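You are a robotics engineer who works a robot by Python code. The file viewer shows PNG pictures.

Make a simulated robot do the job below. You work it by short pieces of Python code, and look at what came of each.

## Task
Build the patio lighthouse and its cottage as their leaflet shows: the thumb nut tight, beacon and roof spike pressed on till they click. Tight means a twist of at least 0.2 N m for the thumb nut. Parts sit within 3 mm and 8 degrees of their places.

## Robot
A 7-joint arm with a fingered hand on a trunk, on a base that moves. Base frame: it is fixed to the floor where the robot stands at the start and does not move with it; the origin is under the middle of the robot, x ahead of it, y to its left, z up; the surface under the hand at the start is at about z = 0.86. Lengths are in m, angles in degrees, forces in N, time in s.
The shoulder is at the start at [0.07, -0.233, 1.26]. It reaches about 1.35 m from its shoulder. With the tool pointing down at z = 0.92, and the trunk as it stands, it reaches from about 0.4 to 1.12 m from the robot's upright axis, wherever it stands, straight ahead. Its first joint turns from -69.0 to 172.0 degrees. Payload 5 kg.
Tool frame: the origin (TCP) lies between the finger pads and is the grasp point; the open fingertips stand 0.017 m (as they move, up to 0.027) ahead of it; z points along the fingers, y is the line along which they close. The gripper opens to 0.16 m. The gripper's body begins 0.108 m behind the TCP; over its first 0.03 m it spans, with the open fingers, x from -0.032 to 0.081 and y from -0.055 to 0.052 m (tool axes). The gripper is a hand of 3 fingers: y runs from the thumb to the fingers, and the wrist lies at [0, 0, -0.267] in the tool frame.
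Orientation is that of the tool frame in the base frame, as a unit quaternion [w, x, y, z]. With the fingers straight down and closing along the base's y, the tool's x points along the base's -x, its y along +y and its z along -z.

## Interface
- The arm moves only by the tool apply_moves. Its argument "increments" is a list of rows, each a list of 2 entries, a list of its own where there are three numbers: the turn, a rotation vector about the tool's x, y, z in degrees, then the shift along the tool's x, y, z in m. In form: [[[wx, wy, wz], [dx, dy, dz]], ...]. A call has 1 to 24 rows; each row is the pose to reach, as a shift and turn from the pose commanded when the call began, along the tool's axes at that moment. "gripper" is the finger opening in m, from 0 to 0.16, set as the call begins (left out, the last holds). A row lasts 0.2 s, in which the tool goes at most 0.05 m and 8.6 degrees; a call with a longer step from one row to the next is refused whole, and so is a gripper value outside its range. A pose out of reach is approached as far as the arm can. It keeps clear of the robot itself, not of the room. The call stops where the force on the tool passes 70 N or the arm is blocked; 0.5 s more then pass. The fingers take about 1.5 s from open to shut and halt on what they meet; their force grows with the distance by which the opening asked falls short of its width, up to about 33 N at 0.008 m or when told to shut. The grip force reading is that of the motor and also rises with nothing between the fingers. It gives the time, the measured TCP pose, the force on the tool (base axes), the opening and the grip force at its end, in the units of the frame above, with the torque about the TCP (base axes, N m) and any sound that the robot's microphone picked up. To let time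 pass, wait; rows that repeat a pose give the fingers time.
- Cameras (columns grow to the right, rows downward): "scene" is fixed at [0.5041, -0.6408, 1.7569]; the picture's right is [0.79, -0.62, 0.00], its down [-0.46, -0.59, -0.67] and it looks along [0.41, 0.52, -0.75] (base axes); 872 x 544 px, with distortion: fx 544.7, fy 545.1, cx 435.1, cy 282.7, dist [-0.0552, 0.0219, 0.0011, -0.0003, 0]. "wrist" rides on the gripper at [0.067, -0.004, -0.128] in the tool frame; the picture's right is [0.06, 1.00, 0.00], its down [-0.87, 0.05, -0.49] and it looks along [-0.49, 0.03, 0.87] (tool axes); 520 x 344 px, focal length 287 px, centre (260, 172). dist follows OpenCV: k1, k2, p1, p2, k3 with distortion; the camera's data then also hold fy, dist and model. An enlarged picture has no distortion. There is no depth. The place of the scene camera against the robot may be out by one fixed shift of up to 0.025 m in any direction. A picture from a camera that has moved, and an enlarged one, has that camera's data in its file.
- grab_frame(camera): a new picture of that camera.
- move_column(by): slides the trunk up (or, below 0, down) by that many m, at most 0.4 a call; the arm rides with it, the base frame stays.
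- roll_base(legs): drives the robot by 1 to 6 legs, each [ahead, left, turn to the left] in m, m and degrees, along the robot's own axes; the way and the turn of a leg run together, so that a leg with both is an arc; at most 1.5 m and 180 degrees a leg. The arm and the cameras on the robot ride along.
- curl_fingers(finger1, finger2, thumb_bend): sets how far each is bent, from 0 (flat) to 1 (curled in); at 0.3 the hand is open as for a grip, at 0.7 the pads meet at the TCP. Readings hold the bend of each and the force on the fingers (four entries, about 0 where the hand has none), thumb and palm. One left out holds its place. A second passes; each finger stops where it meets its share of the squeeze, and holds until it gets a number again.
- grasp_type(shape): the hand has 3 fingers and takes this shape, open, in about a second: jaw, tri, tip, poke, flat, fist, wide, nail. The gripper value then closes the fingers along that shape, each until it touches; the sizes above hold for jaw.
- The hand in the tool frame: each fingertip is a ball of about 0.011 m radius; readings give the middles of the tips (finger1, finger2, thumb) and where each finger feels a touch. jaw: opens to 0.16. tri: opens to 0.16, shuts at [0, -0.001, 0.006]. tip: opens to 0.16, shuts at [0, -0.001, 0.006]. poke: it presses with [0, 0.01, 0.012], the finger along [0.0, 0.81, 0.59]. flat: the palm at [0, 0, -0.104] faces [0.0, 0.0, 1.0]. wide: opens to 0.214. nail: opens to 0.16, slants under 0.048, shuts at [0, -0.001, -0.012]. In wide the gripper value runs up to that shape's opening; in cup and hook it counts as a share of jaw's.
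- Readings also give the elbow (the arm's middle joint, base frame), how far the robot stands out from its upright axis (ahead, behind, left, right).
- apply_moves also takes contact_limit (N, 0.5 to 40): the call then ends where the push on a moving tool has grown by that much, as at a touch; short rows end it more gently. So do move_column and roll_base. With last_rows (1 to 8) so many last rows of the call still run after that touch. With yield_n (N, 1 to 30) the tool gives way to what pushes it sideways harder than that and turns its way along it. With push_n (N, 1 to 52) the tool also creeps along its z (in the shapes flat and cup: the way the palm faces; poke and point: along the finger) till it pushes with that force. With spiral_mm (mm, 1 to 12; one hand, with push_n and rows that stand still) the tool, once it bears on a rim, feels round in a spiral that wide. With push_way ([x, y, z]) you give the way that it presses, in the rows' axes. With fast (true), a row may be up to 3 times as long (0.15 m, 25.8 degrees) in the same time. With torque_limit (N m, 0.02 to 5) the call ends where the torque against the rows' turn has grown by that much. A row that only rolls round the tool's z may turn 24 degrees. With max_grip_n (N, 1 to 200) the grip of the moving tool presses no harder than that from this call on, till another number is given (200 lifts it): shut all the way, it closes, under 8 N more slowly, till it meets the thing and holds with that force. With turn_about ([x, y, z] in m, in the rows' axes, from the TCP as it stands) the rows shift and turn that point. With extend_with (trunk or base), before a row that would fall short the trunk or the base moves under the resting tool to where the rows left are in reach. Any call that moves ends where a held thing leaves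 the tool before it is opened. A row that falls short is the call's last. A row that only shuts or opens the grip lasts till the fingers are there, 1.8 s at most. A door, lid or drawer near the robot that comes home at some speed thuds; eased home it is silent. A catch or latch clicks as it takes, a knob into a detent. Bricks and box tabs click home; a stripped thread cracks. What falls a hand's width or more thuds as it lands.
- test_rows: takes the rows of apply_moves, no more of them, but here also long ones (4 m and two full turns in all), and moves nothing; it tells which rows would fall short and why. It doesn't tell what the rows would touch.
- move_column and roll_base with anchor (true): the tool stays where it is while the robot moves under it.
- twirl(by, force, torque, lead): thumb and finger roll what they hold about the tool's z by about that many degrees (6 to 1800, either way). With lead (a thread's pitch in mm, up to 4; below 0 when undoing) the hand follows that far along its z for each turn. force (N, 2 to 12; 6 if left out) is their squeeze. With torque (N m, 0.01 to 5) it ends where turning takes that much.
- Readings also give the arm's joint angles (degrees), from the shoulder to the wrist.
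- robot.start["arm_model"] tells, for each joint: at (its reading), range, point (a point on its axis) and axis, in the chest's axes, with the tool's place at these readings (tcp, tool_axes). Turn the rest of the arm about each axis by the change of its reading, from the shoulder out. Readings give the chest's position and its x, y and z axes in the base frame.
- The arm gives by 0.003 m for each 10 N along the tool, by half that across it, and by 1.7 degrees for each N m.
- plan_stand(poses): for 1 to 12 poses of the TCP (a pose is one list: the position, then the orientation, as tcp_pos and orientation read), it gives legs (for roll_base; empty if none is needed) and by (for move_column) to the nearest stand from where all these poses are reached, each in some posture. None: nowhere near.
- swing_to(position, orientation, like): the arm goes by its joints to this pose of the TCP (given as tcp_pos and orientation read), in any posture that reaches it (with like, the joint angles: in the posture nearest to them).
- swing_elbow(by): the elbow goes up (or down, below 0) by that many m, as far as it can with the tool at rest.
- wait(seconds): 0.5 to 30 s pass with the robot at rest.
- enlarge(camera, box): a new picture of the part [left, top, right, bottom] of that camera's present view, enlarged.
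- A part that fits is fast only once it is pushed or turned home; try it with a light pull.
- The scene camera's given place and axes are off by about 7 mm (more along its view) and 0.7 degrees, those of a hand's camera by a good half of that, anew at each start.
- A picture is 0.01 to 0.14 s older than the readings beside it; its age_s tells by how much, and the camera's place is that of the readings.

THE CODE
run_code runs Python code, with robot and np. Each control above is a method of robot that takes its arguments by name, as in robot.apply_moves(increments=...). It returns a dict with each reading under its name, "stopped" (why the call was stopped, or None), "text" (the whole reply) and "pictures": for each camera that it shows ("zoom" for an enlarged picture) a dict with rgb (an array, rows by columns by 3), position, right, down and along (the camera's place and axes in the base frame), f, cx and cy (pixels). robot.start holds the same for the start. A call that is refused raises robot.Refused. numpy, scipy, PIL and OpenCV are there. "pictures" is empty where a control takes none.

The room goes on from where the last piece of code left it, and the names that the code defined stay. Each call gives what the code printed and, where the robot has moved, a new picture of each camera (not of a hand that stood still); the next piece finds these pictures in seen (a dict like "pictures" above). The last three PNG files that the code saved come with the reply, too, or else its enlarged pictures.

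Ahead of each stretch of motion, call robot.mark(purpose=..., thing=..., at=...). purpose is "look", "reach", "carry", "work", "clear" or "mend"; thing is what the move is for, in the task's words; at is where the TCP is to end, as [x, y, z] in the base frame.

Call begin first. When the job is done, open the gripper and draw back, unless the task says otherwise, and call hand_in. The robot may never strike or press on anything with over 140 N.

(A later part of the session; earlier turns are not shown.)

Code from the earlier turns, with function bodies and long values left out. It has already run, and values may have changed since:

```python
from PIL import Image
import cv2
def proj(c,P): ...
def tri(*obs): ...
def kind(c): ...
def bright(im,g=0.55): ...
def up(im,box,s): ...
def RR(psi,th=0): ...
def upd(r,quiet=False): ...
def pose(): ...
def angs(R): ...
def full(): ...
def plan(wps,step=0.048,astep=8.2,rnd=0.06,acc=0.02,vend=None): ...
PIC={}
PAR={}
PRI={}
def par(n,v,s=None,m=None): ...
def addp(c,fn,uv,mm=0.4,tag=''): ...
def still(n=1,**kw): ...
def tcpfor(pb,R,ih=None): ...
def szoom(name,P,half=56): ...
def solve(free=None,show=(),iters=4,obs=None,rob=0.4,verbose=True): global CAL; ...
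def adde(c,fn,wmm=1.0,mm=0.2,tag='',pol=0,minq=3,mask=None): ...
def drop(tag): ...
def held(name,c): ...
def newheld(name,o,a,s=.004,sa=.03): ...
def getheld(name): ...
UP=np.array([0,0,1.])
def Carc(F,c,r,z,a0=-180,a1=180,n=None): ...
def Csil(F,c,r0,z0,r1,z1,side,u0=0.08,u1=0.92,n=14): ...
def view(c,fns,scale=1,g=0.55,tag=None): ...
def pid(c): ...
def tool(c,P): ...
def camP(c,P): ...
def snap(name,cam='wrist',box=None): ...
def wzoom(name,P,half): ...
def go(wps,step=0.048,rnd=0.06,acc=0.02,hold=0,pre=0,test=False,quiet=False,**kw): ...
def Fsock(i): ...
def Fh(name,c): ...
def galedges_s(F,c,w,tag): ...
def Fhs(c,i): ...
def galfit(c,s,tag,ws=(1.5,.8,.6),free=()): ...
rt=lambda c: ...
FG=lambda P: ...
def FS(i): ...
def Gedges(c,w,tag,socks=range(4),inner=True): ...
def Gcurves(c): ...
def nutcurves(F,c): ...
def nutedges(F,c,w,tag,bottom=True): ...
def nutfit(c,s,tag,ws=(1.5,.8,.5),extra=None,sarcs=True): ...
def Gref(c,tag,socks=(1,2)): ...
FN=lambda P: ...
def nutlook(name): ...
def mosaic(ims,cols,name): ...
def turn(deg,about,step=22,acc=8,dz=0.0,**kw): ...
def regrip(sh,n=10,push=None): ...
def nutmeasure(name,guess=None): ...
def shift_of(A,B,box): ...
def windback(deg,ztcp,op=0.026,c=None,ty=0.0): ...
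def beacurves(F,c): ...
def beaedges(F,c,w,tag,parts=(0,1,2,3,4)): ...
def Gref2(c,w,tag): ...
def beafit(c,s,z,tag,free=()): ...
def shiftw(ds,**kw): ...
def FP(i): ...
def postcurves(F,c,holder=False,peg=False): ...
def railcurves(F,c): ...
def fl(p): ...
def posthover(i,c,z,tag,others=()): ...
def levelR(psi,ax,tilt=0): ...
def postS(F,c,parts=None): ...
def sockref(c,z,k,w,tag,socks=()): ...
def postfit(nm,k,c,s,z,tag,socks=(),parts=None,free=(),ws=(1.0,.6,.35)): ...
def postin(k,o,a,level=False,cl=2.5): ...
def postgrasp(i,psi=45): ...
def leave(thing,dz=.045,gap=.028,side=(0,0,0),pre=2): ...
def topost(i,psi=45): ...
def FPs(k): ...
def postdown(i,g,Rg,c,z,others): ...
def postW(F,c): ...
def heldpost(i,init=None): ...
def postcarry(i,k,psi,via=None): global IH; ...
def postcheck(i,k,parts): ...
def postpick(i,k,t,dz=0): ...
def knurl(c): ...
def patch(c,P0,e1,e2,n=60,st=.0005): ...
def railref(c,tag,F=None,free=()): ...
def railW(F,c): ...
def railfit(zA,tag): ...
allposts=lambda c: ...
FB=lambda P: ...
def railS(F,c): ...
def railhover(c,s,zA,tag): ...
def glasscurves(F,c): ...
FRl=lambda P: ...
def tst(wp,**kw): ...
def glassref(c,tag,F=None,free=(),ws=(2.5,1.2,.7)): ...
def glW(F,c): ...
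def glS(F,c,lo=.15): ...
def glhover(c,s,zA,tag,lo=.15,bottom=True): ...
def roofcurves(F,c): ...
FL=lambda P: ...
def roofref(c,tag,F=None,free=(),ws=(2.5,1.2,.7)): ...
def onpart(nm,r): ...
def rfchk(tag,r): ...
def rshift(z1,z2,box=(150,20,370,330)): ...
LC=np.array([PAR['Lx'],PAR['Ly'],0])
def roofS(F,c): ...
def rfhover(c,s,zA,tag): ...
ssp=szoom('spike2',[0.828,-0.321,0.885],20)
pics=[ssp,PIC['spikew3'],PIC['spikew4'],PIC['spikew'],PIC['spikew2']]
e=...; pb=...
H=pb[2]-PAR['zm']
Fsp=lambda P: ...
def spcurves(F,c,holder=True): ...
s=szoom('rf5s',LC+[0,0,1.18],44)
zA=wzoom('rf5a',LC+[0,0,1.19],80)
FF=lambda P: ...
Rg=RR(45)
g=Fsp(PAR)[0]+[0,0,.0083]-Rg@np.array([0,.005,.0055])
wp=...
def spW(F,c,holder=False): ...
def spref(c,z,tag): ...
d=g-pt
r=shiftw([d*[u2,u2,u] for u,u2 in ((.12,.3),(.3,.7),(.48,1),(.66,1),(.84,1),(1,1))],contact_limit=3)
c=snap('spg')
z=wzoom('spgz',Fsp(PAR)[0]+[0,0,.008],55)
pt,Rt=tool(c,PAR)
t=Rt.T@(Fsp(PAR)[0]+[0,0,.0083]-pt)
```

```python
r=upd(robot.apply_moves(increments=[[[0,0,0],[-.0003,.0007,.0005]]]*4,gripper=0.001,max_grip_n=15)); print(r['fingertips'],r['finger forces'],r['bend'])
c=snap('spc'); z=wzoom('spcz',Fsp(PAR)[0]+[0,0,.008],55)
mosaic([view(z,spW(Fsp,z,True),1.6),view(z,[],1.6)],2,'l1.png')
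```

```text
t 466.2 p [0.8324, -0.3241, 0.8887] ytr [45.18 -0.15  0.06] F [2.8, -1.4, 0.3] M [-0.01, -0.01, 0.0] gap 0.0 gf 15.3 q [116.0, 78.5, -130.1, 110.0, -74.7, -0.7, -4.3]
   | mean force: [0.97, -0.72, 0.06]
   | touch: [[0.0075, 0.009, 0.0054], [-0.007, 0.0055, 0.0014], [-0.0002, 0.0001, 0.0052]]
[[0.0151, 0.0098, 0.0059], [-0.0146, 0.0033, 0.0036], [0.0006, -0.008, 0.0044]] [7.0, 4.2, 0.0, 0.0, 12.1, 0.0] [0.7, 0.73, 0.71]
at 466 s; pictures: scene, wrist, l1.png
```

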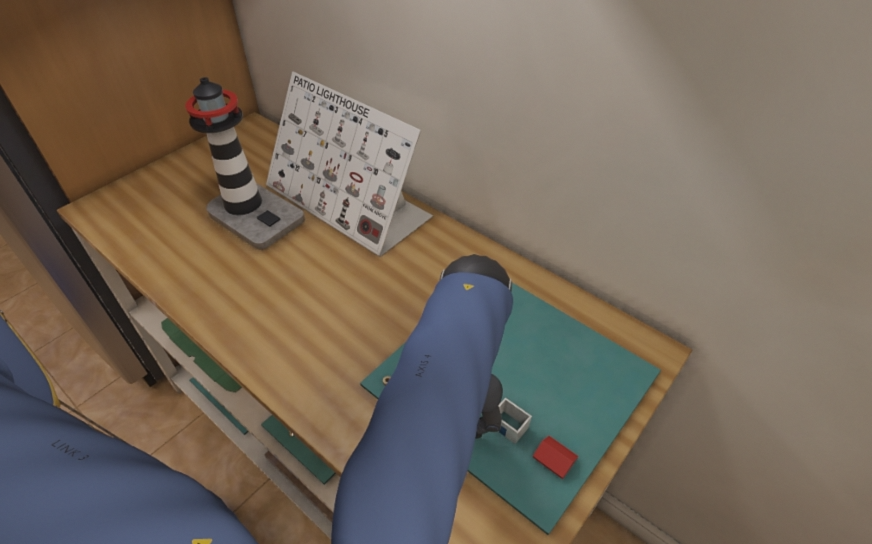

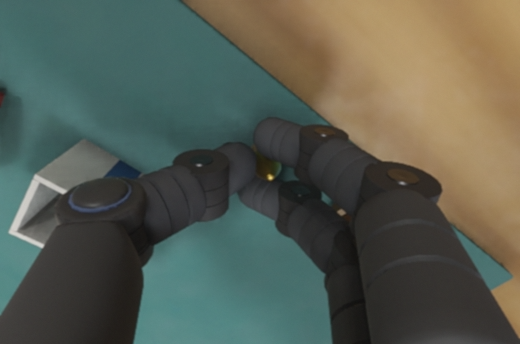

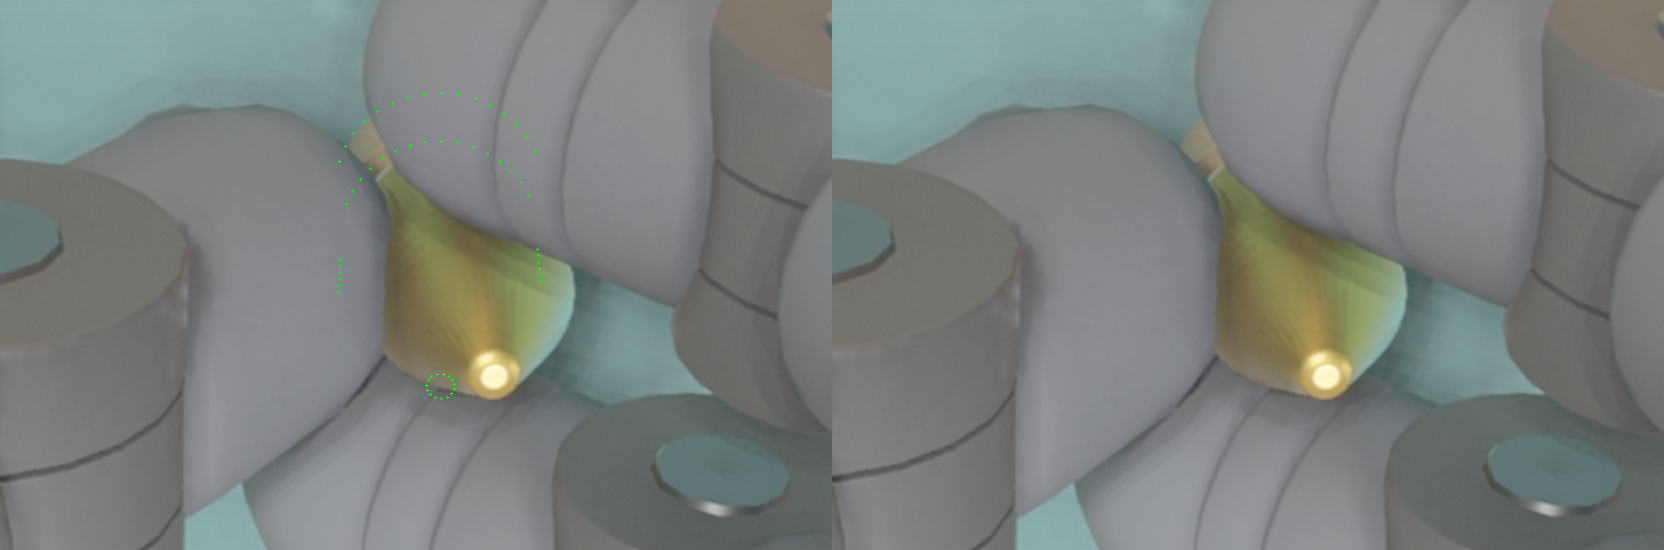

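```python
robot.mark(purpose='mend',thing='roof spike',at=fl(pose()[0]))
r=still(2,gripper=0.014); print(r['fingertips'],r['finger forces'],r['bend'])
c=snap('spo'); z0_=wzoom('spoz',Fsp(PAR)[0]+[0,0,.008],55); spref(c,z0_,'spo'); pt,Rt=tool(c,PAR); t=Rt.T@(Fsp(PAR)[0]+[0,0,.0083]-pt); print('spike in tool',t)
r=upd(robot.curl_fingers(finger1=.698,finger2=.698,thumb_bend=.692)); print(r['fingertips'],r['finger forces'],r['bend'])
c=snap('spc2'); z=wzoom('spc2z',Fsp(PAR)[0]+[0,0,.008],55)
mosaic([view(z0_,spW(Fsp,z0_,True),1.6),view(z,spW(Fsp,z,True),1.6)],2,'l1.png')
```

```text
t 467.6 p [0.8312, -0.3224, 0.8879] ytr [45.18 -0.11 -0.04] F [-0.3, -0.4, 0.0] M [0.02, 0.01, -0.02] gap 0.0146 gf 0.0 q [116.0, 78.4, -130.1, 110.1, -74.7, -0.6, -4.3]
   | mean force: [1.0, -0.77, 0.12]
[[0.0149, 0.018, 0.0068], [-0.0151, 0.0182, 0.0071], [0.0003, -0.0188, 0.0045]] [0.0, 0.1, 0.0, 0.1, 0.0, 0.0] [0.66, 0.66, 0.66]
bad: 
q127_0=0.0008(0.2) q127_1=-0.0006(0.2) q127_2=-0.0000(0.4) q127_3=0.0000(1.2) q127_4=0.0001(1.2) q127_5=0.0000(1.2)
spike in tool [0.0005 0.0046 0.0046]
t 468.5 p [0.8313, -0.3224, 0.8879] ytr [45.18 -0.11 -0.04] F [-1.0, -0.1, -0.4] M [0.01, -0.02, -0.04] gap 0.016 gf 0.2 q [116.0, 78.4, -130.1, 110.1, -74.7, -0.6, -4.3]
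   | mean force: [-0.31, -0.11, -0.12]
[[0.0148, 0.0126, 0.0071], [-0.0158, 0.013, 0.0058], [-0.0006, -0.0147, 0.0051]] [0.1, 0.1, 0.1, 0.0, 0.1, 0.0] [0.69, 0.69, 0.69]
at 469 s; pictures: scene, wrist, l1.png
```

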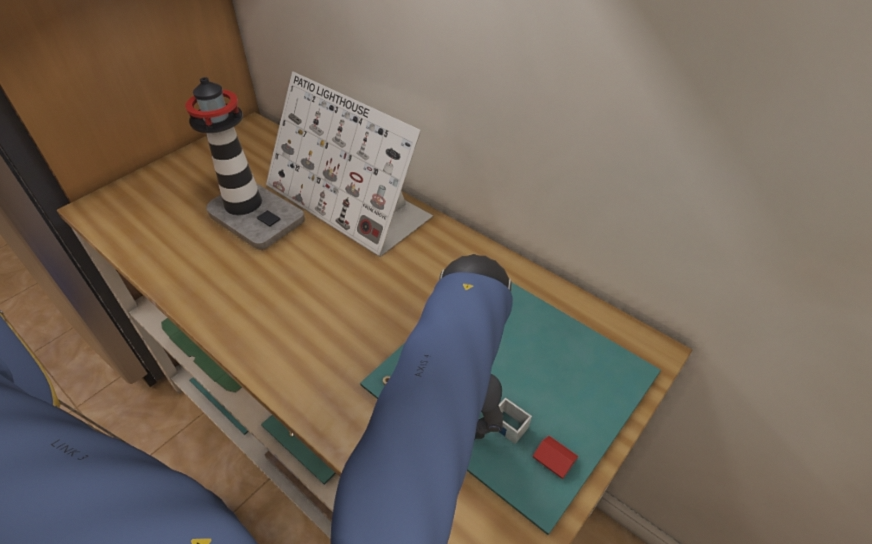

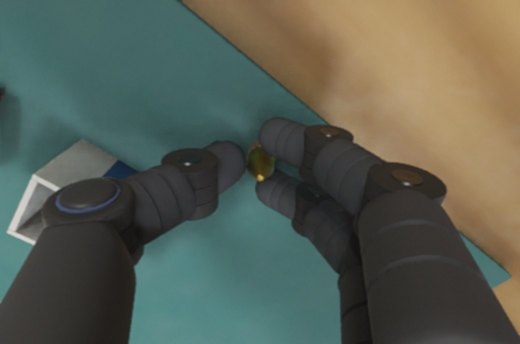

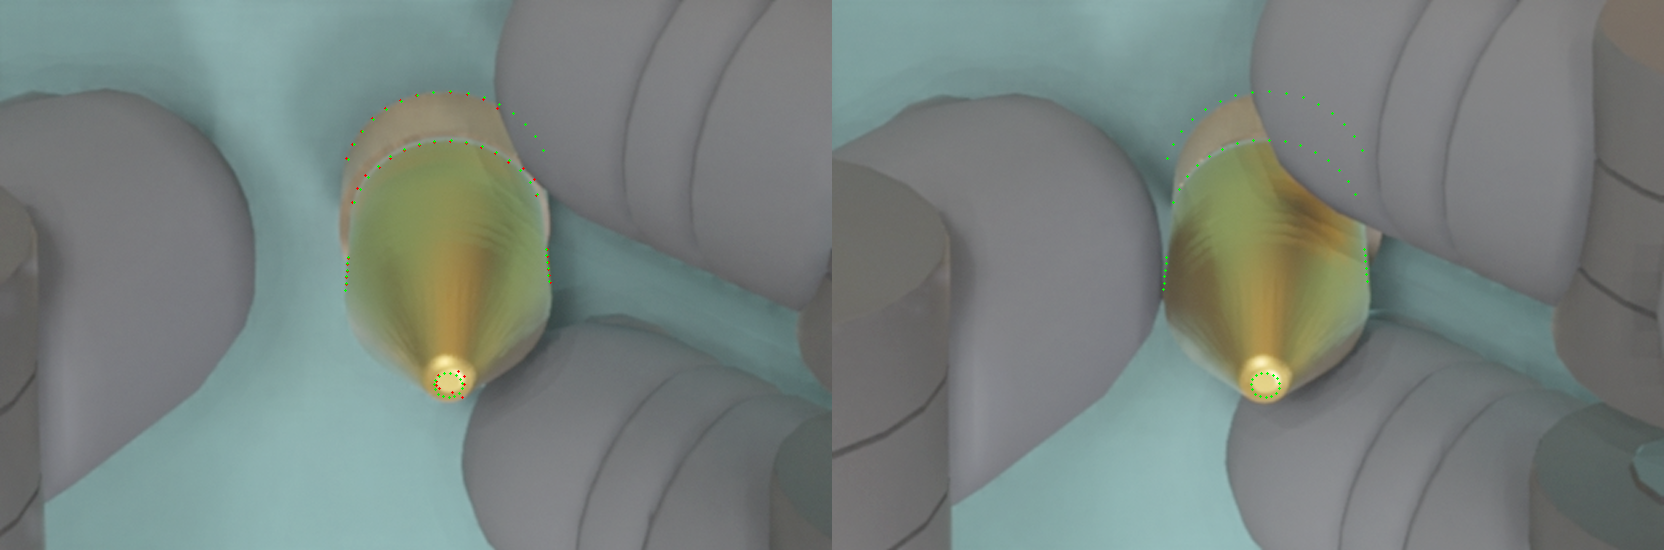

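```python
import inspect
r=upd(robot.curl_fingers(finger1=.710,finger2=.712,thumb_bend=.708)); full()
c=snap('spg3'); z=wzoom('spg3z',[PAR['spx'],PAR['spy'],.885],70)
Image.fromarray(bright(z['rgb'],.6)).resize((1040,688),Image.BICUBIC).save('a.png')
```

```text
t 469.6 p [0.8313, -0.3225, 0.8879] ytr [45.18 -0.11 -0.04] F [0.4, -0.1, 0.0] M [0.0, 0.03, 0.0] gap 0.01 gf 7.6 q [116.0, 78.4, -130.1, 110.1, -74.7, -0.6, -4.3]
   | mean force: [-0.11, 0.16, 0.18]
   | touch: [[0.0077, 0.0059, 0.0054], [-0.0067, 0.0046, 0.0037], [0.0013, -0.002, 0.0048]]
clock: 469.6
tcp_pos: [0.8313, -0.3225, 0.8879]
orientation: [-0.001, -0.384, 0.923, 0.0]
wrist_force: [0.4, -0.1, 0.0]
mean force: [-0.11, 0.16, 0.18]
wrist_torque: [0.0, 0.03, 0.0]
finger_gap: 0.01
grasp_force: 7.6
shape: fingers
bend: [0.71, 0.73, 0.7]
finger forces: [5.0, 3.5, 0.0, 0.0, 5.7, 0.0]
fingertips: [[0.015, 0.0081, 0.0052], [-0.0152, 0.0047, 0.0029], [0.0006, -0.0116, 0.005]]
touch: [[0.0077, 0.0059, 0.0054], [-0.0067, 0.0046, 0.0037], [0.0013, -0.002, 0.0048]]
joint angles: [116.0, 78.4, -130.1, 110.1, -74.7, -0.6, -4.3]
elbow: [0.493, -0.5538, 1.3676]
trunk travel left (down, up): [-0.72, 0.22]
robot x, y, heading: [0.143, 0.1704, 10.9]
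stands out: [0.649, 0.28, 0.28, 0.874]
chest position: [0.1474, 0.163, 1.328]
chest axes: [[0.9817, 0.1902, -0.0029], [-0.1902, 0.9817, 0.0062], [0.004, -0.0055, 1.0]]
at 470 s; pictures: scene, wrist, a.png
```

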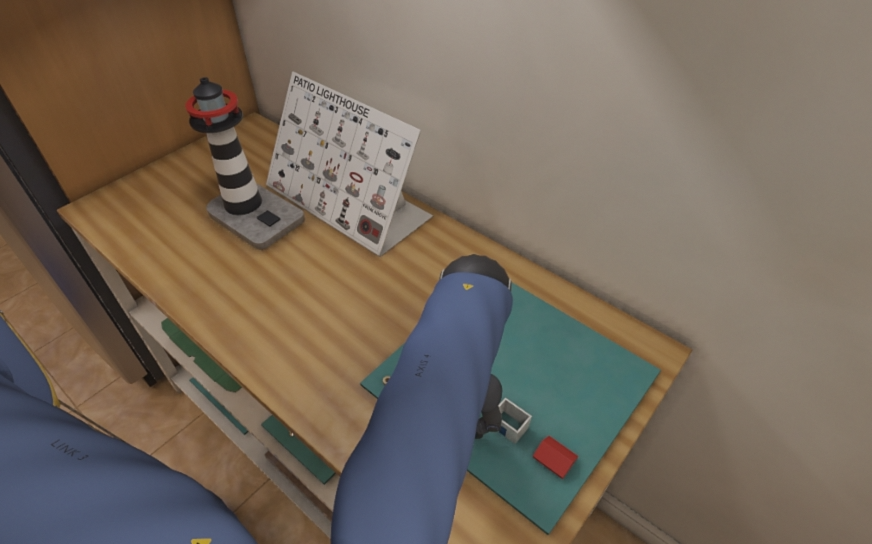

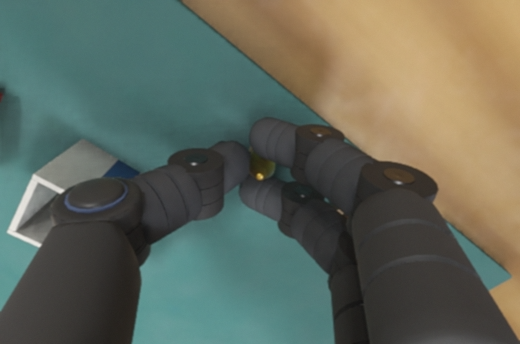

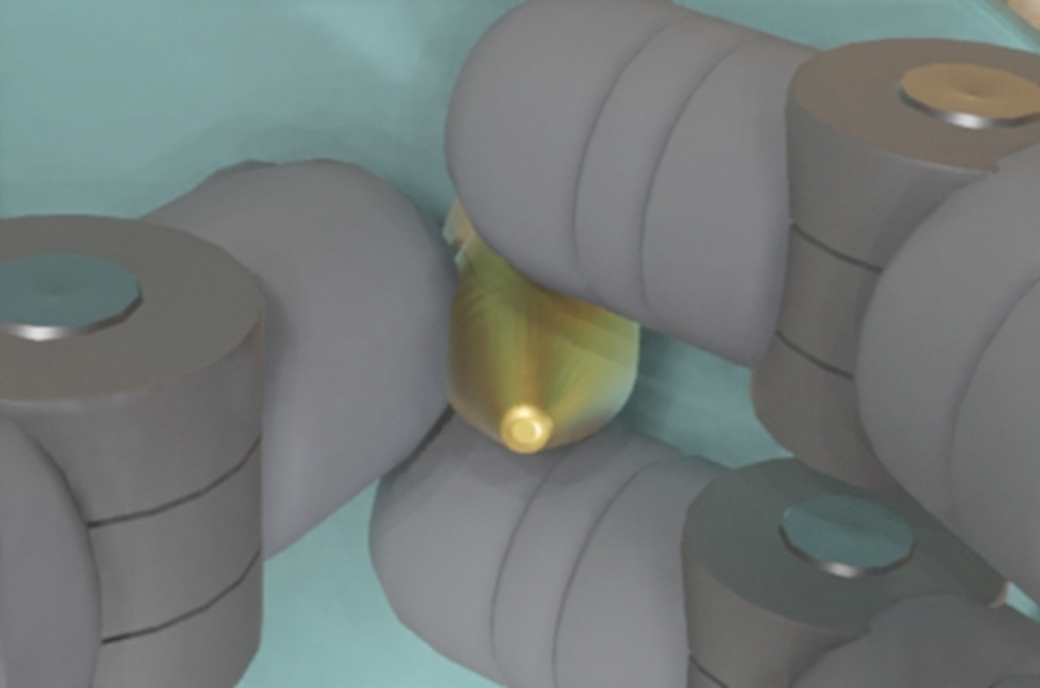

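```python
r=upd(robot.wait(seconds=0.5)); print(r['fingertips'],r['finger forces'],r.get('touch'),r['bend'])
c=PIC['spg3']; z=PIC['spg3z']; print(pid(c),pid(z))
p,R=tool(c,PAR); print(p, R.T@(np.array([PAR['spx'],PAR['spy'],PAR['zm']+PAR['sp0']])-p))
im=view(z,spW(Fsp,z,True),scale=2,g=.6); Image.fromarray(im).save('a.png'); print(z['rgb'].shape)
```

```text
t 470.1 p [0.8313, -0.3225, 0.8878] ytr [45.18 -0.15  0.06] F [0.5, -0.2, -0.2] M [0.0, 0.01, -0.02] gap 0.0099 gf 7.6 q [116.0, 78.4, -130.1, 110.1, -74.7, -0.6, -4.3]
   | mean force: [0.36, -0.27, 0.03]
   | touch: [[0.008, 0.0064, 0.0051], [-0.0065, 0.0042, 0.0035], [0.0013, -0.0017, 0.0052]]
[[0.015, 0.0081, 0.0052], [-0.0152, 0.0047, 0.0029], [0.0005, -0.0103, 0.0055]] [5.2, 3.6, 0.0, 0.0, 6.3, 0.1] [[0.008, 0.0064, 0.0051], [-0.0065, 0.0042, 0.0035], [0.0013, -0.0017, 0.0052]] [0.71, 0.73, 0.7]
q129_ q129_
[ 0.8307 -0.322   0.8885] [0.0004 0.0038 0.0129]
(344, 520, 3)
at 470 s; pictures: scene, wrist, a.png
```

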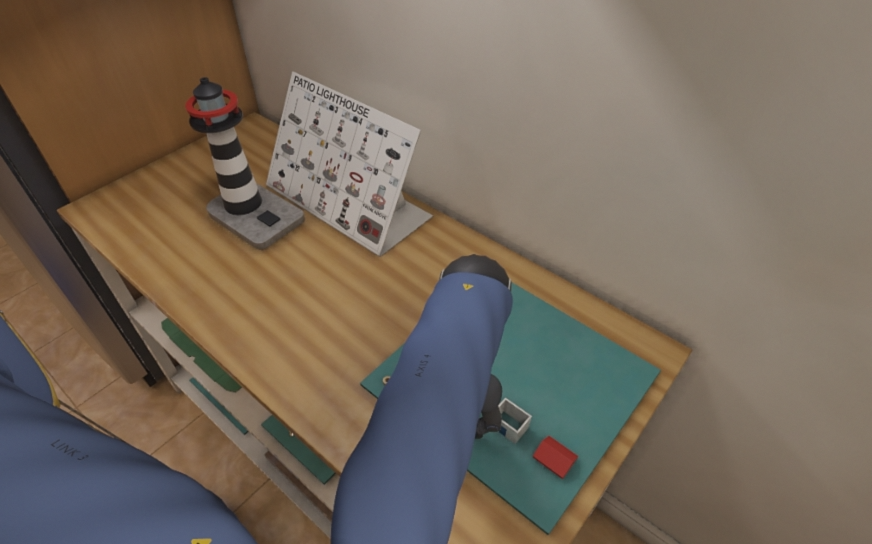

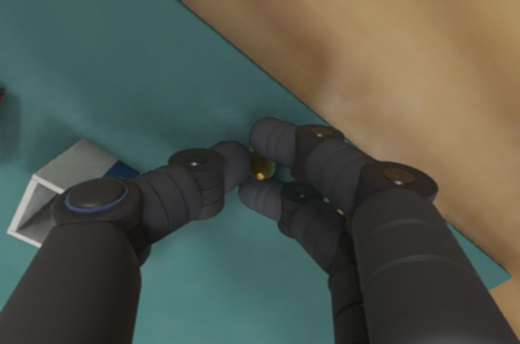

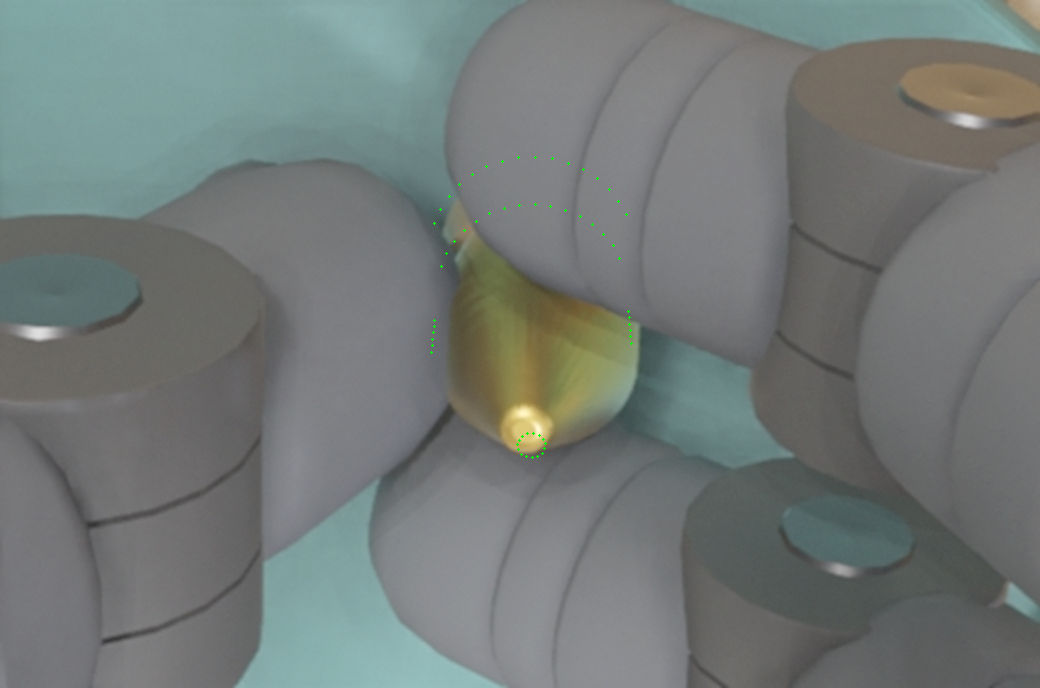

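```python
z2=wzoom('spg4z',[PAR['spx'],PAR['spy'],.885],70)
mosaic([up(bright(PIC['spg3z']['rgb'],.6),1.6) if False else cv2.resize(bright(PIC['spg3z']['rgb'],.6),None,fx=1.65,fy=1.65,interpolation=cv2.INTER_CUBIC),cv2.resize(bright(z2['rgb'],.6),None,fx=1.65,fy=1.65,interpolation=cv2.INTER_CUBIC)],2,'a.png')
```

```text
at 470 s; pictures: a.png
```

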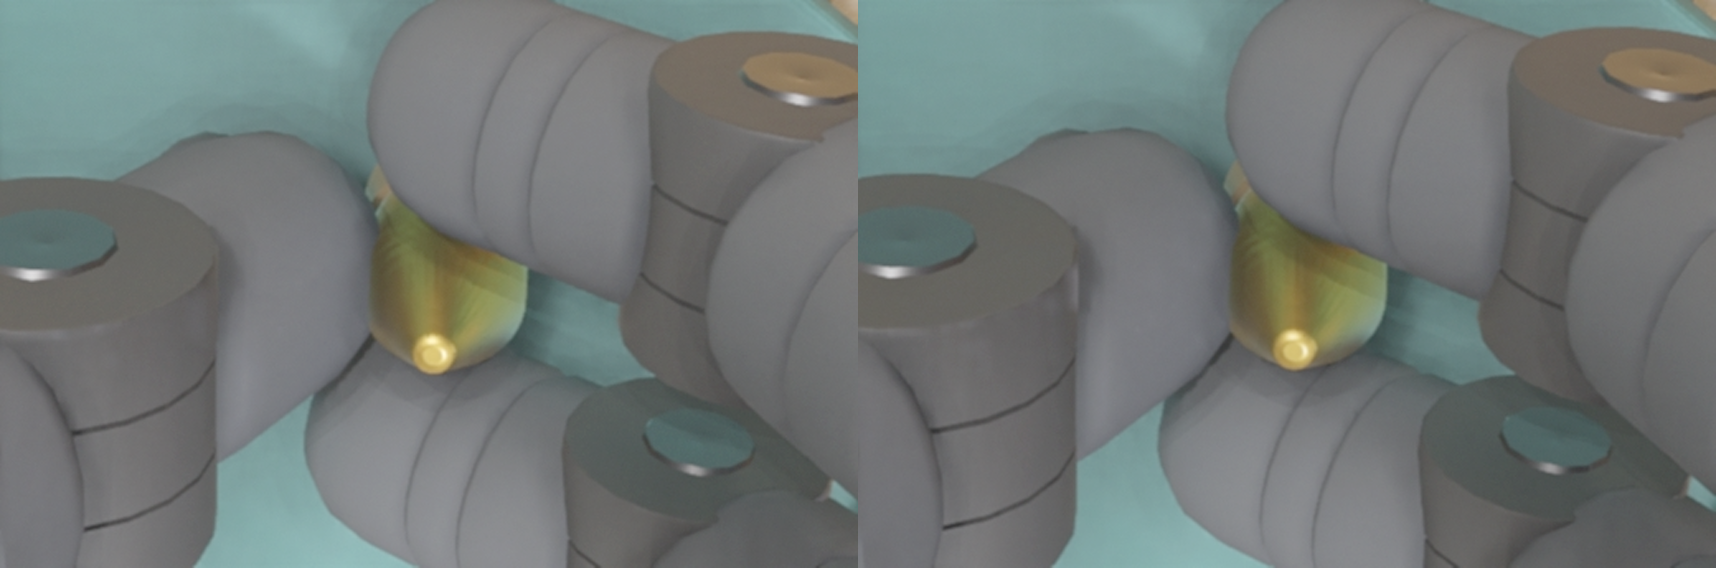

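```python
robot.mark(purpose='carry',thing='roof spike',at=[0.8145,0.4915,1.2265])
r=shiftw([[0,0,h] for h in (.002,.005,.009,.015,.024,.034,.042,.046)]); print(r['fingertips'],r['finger forces'],r['bend'])
c=snap('spl'); p,R=pose(); z=wzoom('splz',p+R@np.array([0,.004,.005]),70)
s=szoom('spls',p,56)
mosaic([cv2.resize(bright(z['rgb'],.6),None,fx=1.65,fy=1.65,interpolation=cv2.INTER_CUBIC),bright(s['rgb'],.6)],2,'a.png')
```

```text
t 472.2 p [0.8331, -0.3221, 0.9343] ytr [45.18 -0.15  0.06] F [0.5, 0.9, 0.3] M [0.03, -0.01, -0.01] gap 0.0099 gf 7.2 q [118.8, 79.5, -127.0, 111.1, -80.3, 1.2, -4.0]
   | touch: [[0.0071, 0.0058, 0.0051], [-0.0063, 0.0035, 0.0026], [-0.0002, -0.0022, 0.0034]]
[[0.015, 0.0081, 0.0052], [-0.0152, 0.0047, 0.0029], [0.0005, -0.0103, 0.0055]] [5.0, 3.7, 0.1, 0.1, 6.2, 0.1] [0.71, 0.73, 0.7]
at 472 s; pictures: scene, wrist, a.png
```

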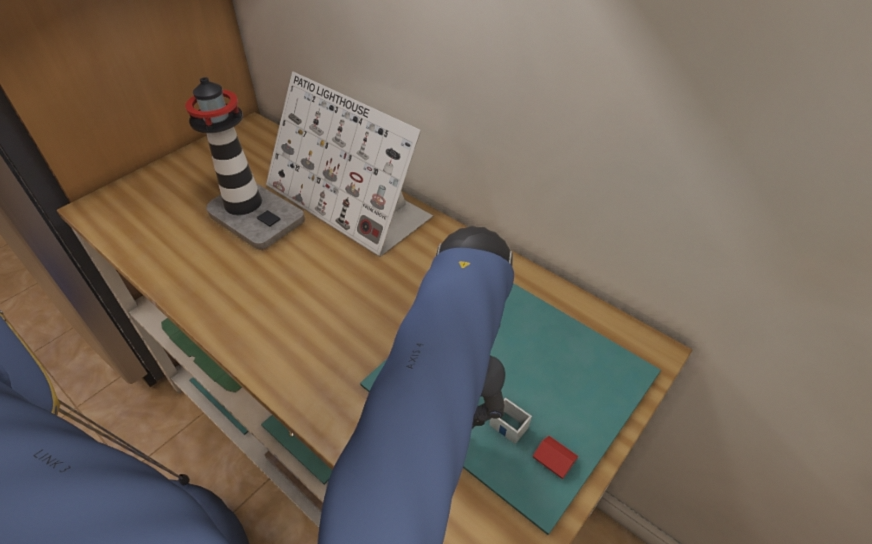

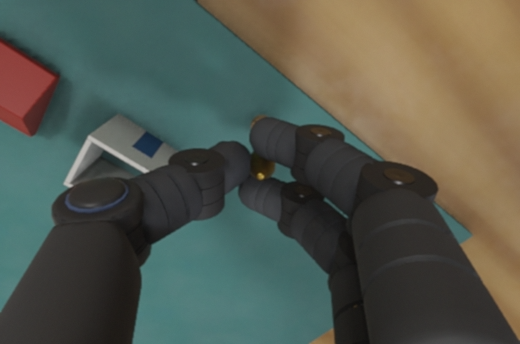

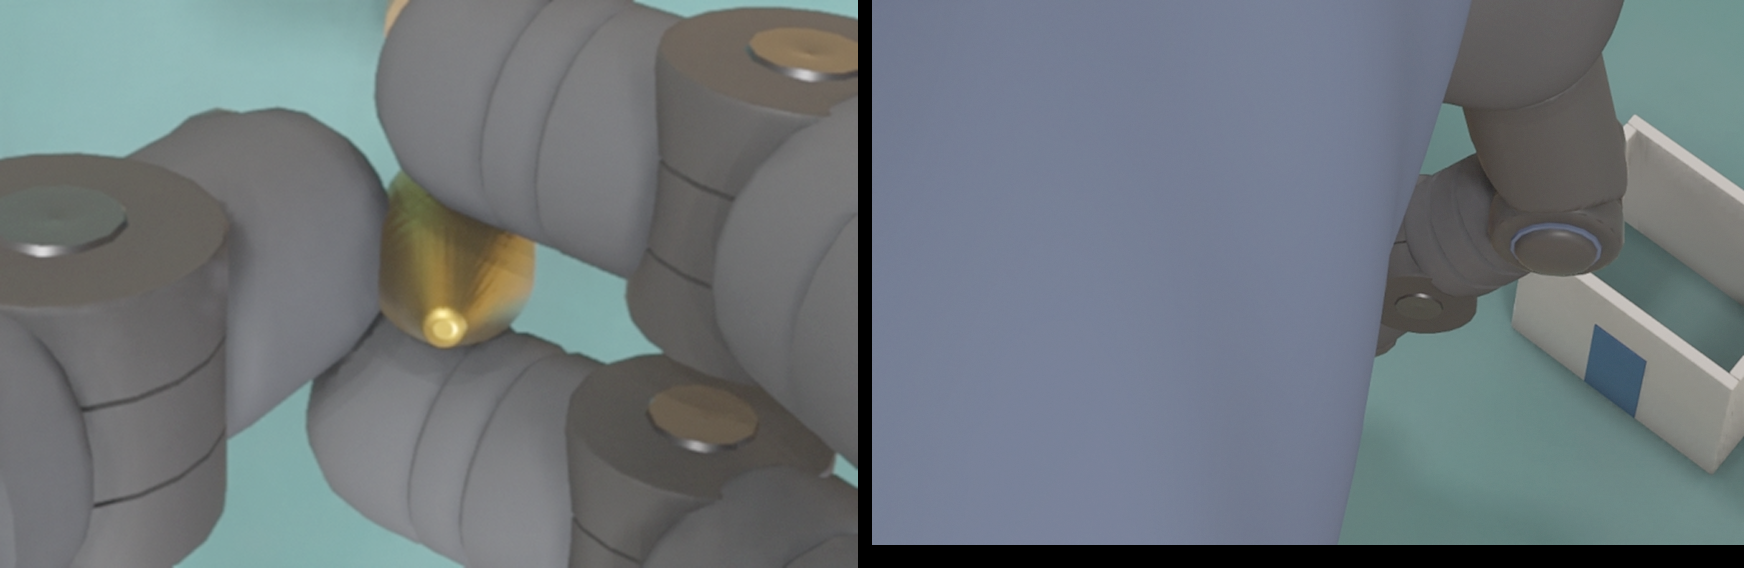

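```python
print({k:round(float(v),4) for k,v in PAR.items() if k.startswith('rf')})
c=PIC['spl']; z=PIC['splz']
newheld('hsp',(0.0005,0.0046,0.0129),(0,0,-1),s=.0015,sa=.06)
PRI['hspz']=(0.0129,.0007)
def spH_(F,c):
    return [Csil(F,c,'spr',0,'spr','sp1',1,.55,.95,n=6),Csil(F,c,'spr',0,'spr','sp1',-1,.55,.95,n=6),Carc(F,c,'spr','sp1',100,260,n=16),Carc(F,c,'spr',0,-80,80,n=16),Carc(F,c,'spt','spH',n=16),Carc(F,c,'sptf','spT',n=16)]
F=held('hsp',c)
Image.fromarray(view(z,spH_(F,z),scale=3,g=.6)[150:850,400:1200]).save('a.png')
```

```text
{'rfx': 0.9773, 'rfy': -0.1413, 'rfR': 0.0297, 'rf0': 0.0061, 'rf1': 0.0149, 'rfb': 0.009, 'rf2': 0.0304, 'rf3': 0.0385, 'rfh': 0.0034, 'rfs': 0.0235, 'rfs0': 0.022}
at 472 s; pictures: a.png
```

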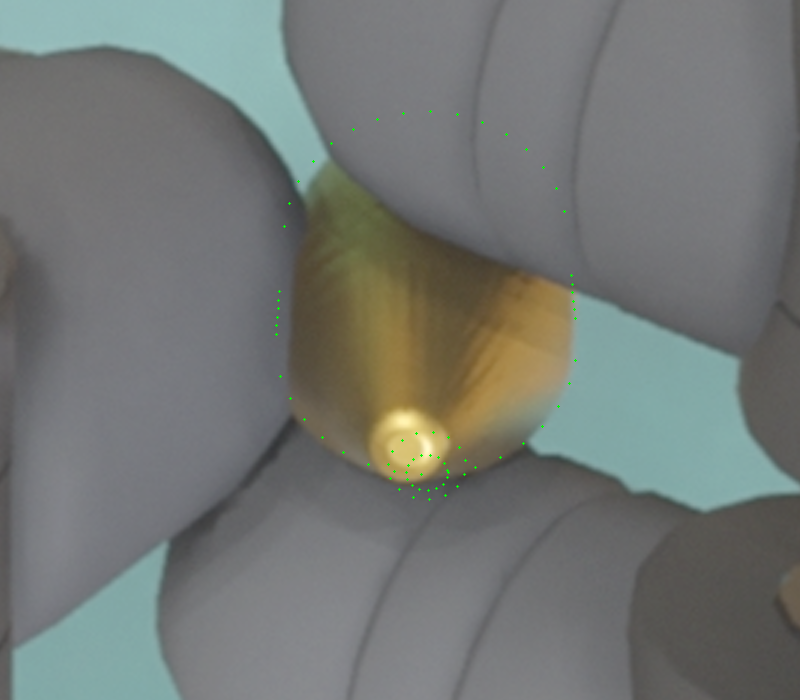

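```python
def hspfit(name,c,z,tipuv=None,tag='hsp'):
    F=held(name,c)
    for w in (.9,.6,.3):
        drop(tag)
        if tipuv is not None and w>.5: addp(z,lambda P:(lambda o,a:o+a*P['spT'])(*F(P)),tipuv,tag=tag+'p')
        if w<.8: adde(z,Carc(F,z,'sptf','spT',n=16),.3,tag=tag+'t',minq=1.5)
        adde(z,Carc(F,z,'spr','sp1',100,150,n=8),w,tag=tag+'a',minq=1.5); adde(z,Carc(F,z,'spr','sp1',210,245,n=8),w,tag=tag+'b',minq=1.5)
        adde(z,Csil(F,z,'spr',0,'spr','sp1',1,.6,.98,n=6),w,tag=tag+'c',minq=1.5)
        adde(z,Carc(F,z,'spr',0,-68,-48,n=6),w,tag=tag+'d',minq=1.5)
        solve(free=[name],show=[name] if w<.5 else (),verbose=w<.5)
F=held('hsp',c)
for f in [Carc(F,z,'spr','sp1',100,150,n=8),Carc(F,z,'spr','sp1',210,245,n=8),Csil(F,z,'spr',0,'spr','sp1',1,.6,.98,n=6),Carc(F,z,'spr',0,-68,-48,n=6)]:
    uv=proj(camP(z,PAR),f(PAR))*3-[400,150]; print(uv[[0,-1]].round())
```

```text
[[279. 375.]
 [359. 460.]]
[[506. 452.]
 [564. 392.]]
[[278. 296.]
 [274. 336.]]
[[553. 185.]
 [525. 148.]]
at 472 s; pictures: none, as the robot has not moved
```

```python
def hspfit(name,c,z,tipuv=None,tag='hsp'):
    F=held(name,c)
    for w in (.9,.6,.3):
        drop(tag)
        if tipuv is not None: addp(z,lambda P:(lambda o,a:o+a*P['spT'])(*F(P)),tipuv,mm=.1,tag=tag+'p')
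        adde(z,Carc(F,z,'spr','sp1',122,155,n=8),w,tag=tag+'a',minq=1.5); adde(z,Carc(F,z,'spr','sp1',225,260,n=8),w,tag=tag+'b',minq=1.5)
        adde(z,Csil(F,z,'spr',0,'spr','sp1',-1,.6,.98,n=6),w,tag=tag+'c',minq=1.5)
        adde(z,Carc(F,z,'spr',0,52,66,n=6),w,tag=tag+'d',minq=1.5)
        solve(free=[name],show=[name] if w<.5 else (),verbose=w<.5)
hspfit('hsp',c,z,((407+400+.5)/3-.5,(446+150+.5)/3-.5))
Image.fromarray(view(z,spH_(F,z),scale=3,g=.6)[150:850,400:1200]).save('a.png')
IH=getheld('hsp'); print(IH)
R1=levelR(45,IH[1]); print(angs(R1))
hole=np.array([PAR['Fx'],PAR['Fy'],PAR['Fz']+PAR['rf3']]); print(hole,tcpfor(hole,R1))
```

```text
bad: 
hspx=-0.0002(0.4) hspy=0.0049(0.1) hspz=0.0127(0.6) hspa=0.0899(10.5) hspb=-0.0550(7.7)
(array([-0.0002,  0.0049,  0.0127]), array([ 0.0899, -0.055 , -0.9944]))
[45.14 -5.16  3.15]
[0.8113 0.4943 1.2128] [0.815  0.492  1.2257]
at 472 s; pictures: a.png
```

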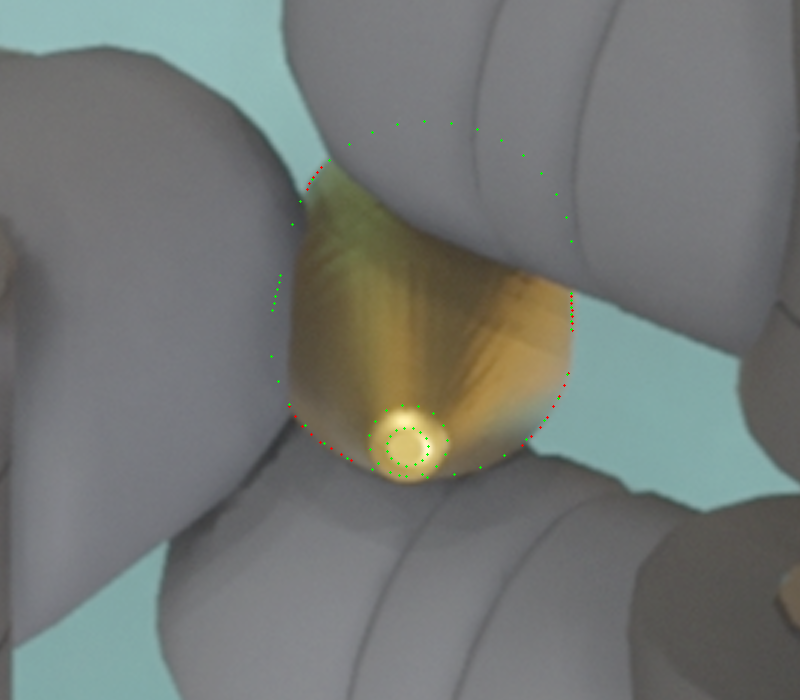

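```python
hov=tcpfor(hole+[0,0,.015],R1)
wp=[((0.86,-0.05,1.08),None),((0.835,0.32,1.262),R1),((hov[0]+.002,hov[1]-.03,1.265),R1),(hov,R1,.02)]
print(tst(wp,acc=.02))
pl=plan(wp,step=.0497,rnd=.06,acc=.02); print(np.array([p for p,_ in pl])[-9:].round(3))
```

```text
(22, 'every row is in reach')
[[0.841 0.225 1.215]
 [0.839 0.268 1.236]
 [0.835 0.313 1.253]
 [0.83  0.36  1.262]
 [0.824 0.408 1.264]
 [0.819 0.448 1.264]
 [0.817 0.469 1.258]
 [0.815 0.485 1.247]
 [0.815 0.492 1.241]]
at 472 s; pictures: scene, wrist
```

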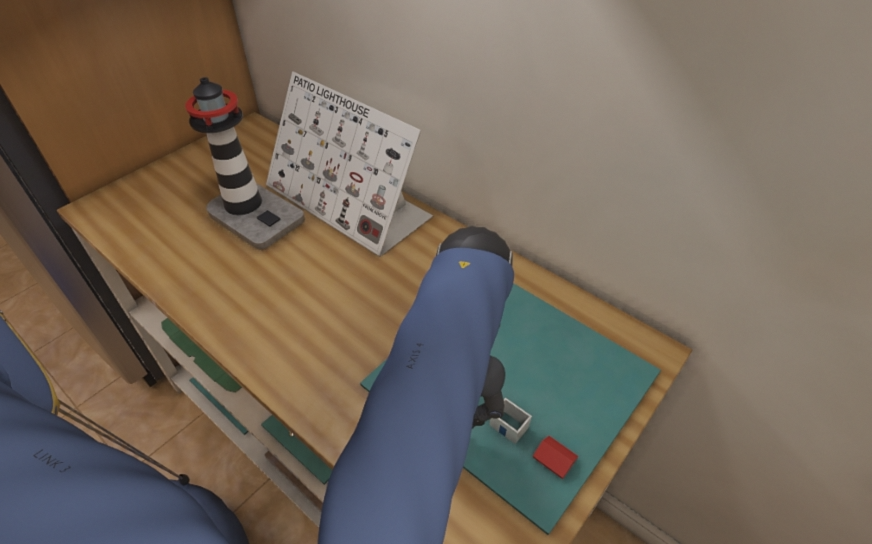

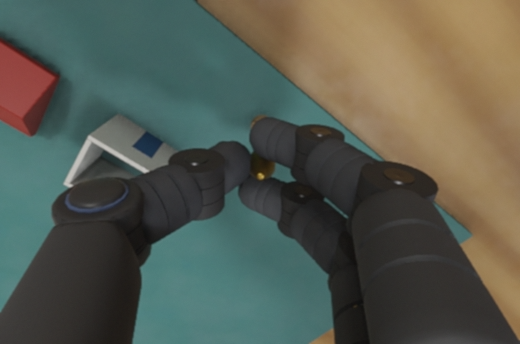

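```python
hov=tcpfor(hole+[0,0,.016],R1)
wp=[((0.86,-0.05,1.08),None),((0.835,0.32,1.262),R1),((hov[0]+.002,hov[1]-.03,1.265),R1),(hov,R1,.02)]
r=go(wp,step=.0497,acc=.02); print(r['fingertips'],r['finger forces'])
c=snap('sph'); p,R=pose(); z=wzoom('sphz',p+R@np.array([0,.004,.012]),70); z2=wzoom('sphz2',p+R@np.array([0,.004,.04]),120)
s=szoom('sphs',hole+[0,0,.002],56)
Fh=held('hsp',c)
mosaic([view(z,spH_(Fh,z)+roofcurves(FF,z),scale=1.65,g=.5),view(s,roofS(FF,s)+spcurves(held('hsp',s),s,False),g=.6),view(z2,roofcurves(FF,z2),scale=1.65,g=.5),bright(s['rgb'],.6)],2,'a.png')
```

```text
t 477.1 p [0.8148, 0.4913, 1.244] ytr [44.99 -5.14  2.83] F [-0.1, -0.2, -0.6] M [0.0, 0.0, 0.0] gap 0.0096 gf 6.9 q [132.6, -5.5, -118.5, 84.0, -69.3, 47.6, 50.7]
   | touch: [[0.0072, 0.0064, 0.0048], [-0.0071, 0.004, 0.003], [-0.0001, -0.0007, 0.0042]]
[[0.015, 0.0081, 0.0052], [-0.0152, 0.0047, 0.0029], [0.0005, -0.0103, 0.0055]] [4.2, 3.3, 0.1, 0.1, 5.5, 0.0]
at 477 s; pictures: scene, wrist, a.png
```

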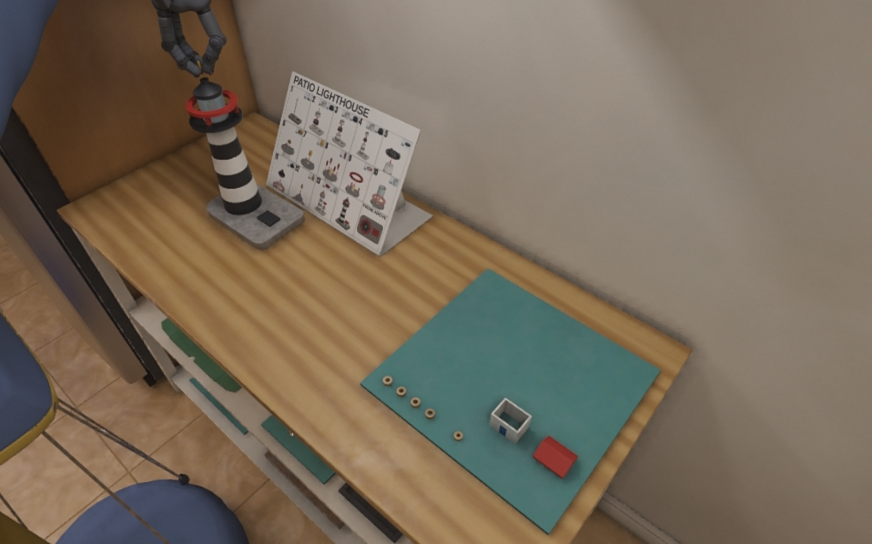

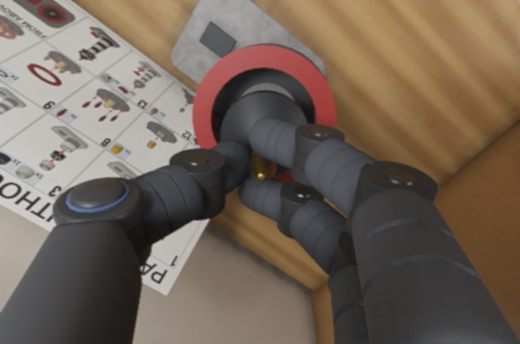

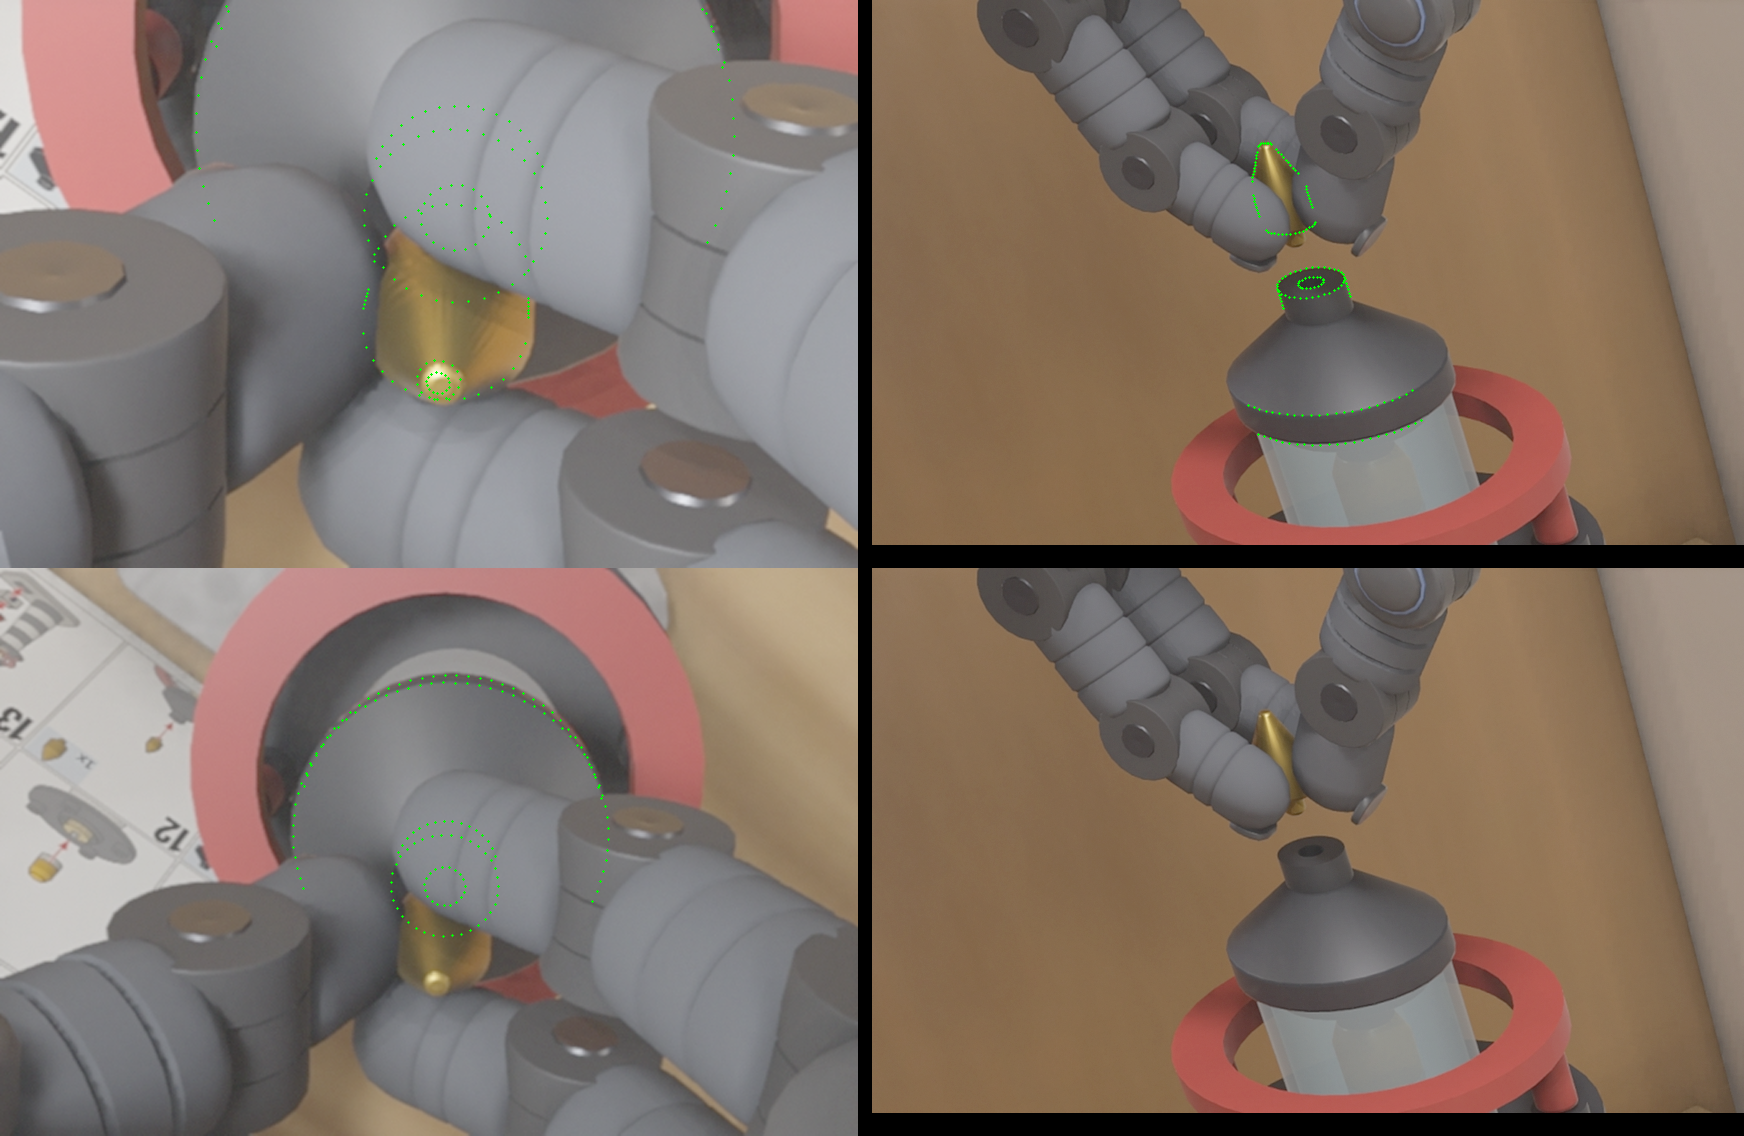

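```python
s2=szoom('sphs2',hole+[0,0,.016],24)
im=bright(s2['rgb'],.55); Image.fromarray(np.vstack([im,view(s2,roofS(FF,s2)+spcurves(held('hsp',s2),s2,False),g=.55)])).save('a.png')
Image.fromarray(cv2.resize(bright(z['rgb'],.6),None,fx=3,fy=3,interpolation=cv2.INTER_CUBIC)[200:900,400:1200]).save('b.png')
print(pid(c),pid(s),pid(s2),pid(z),pid(z2))
```

```text
q132_ q132_ q132_ q132_ q132_
at 477 s; pictures: a.png, b.png
```

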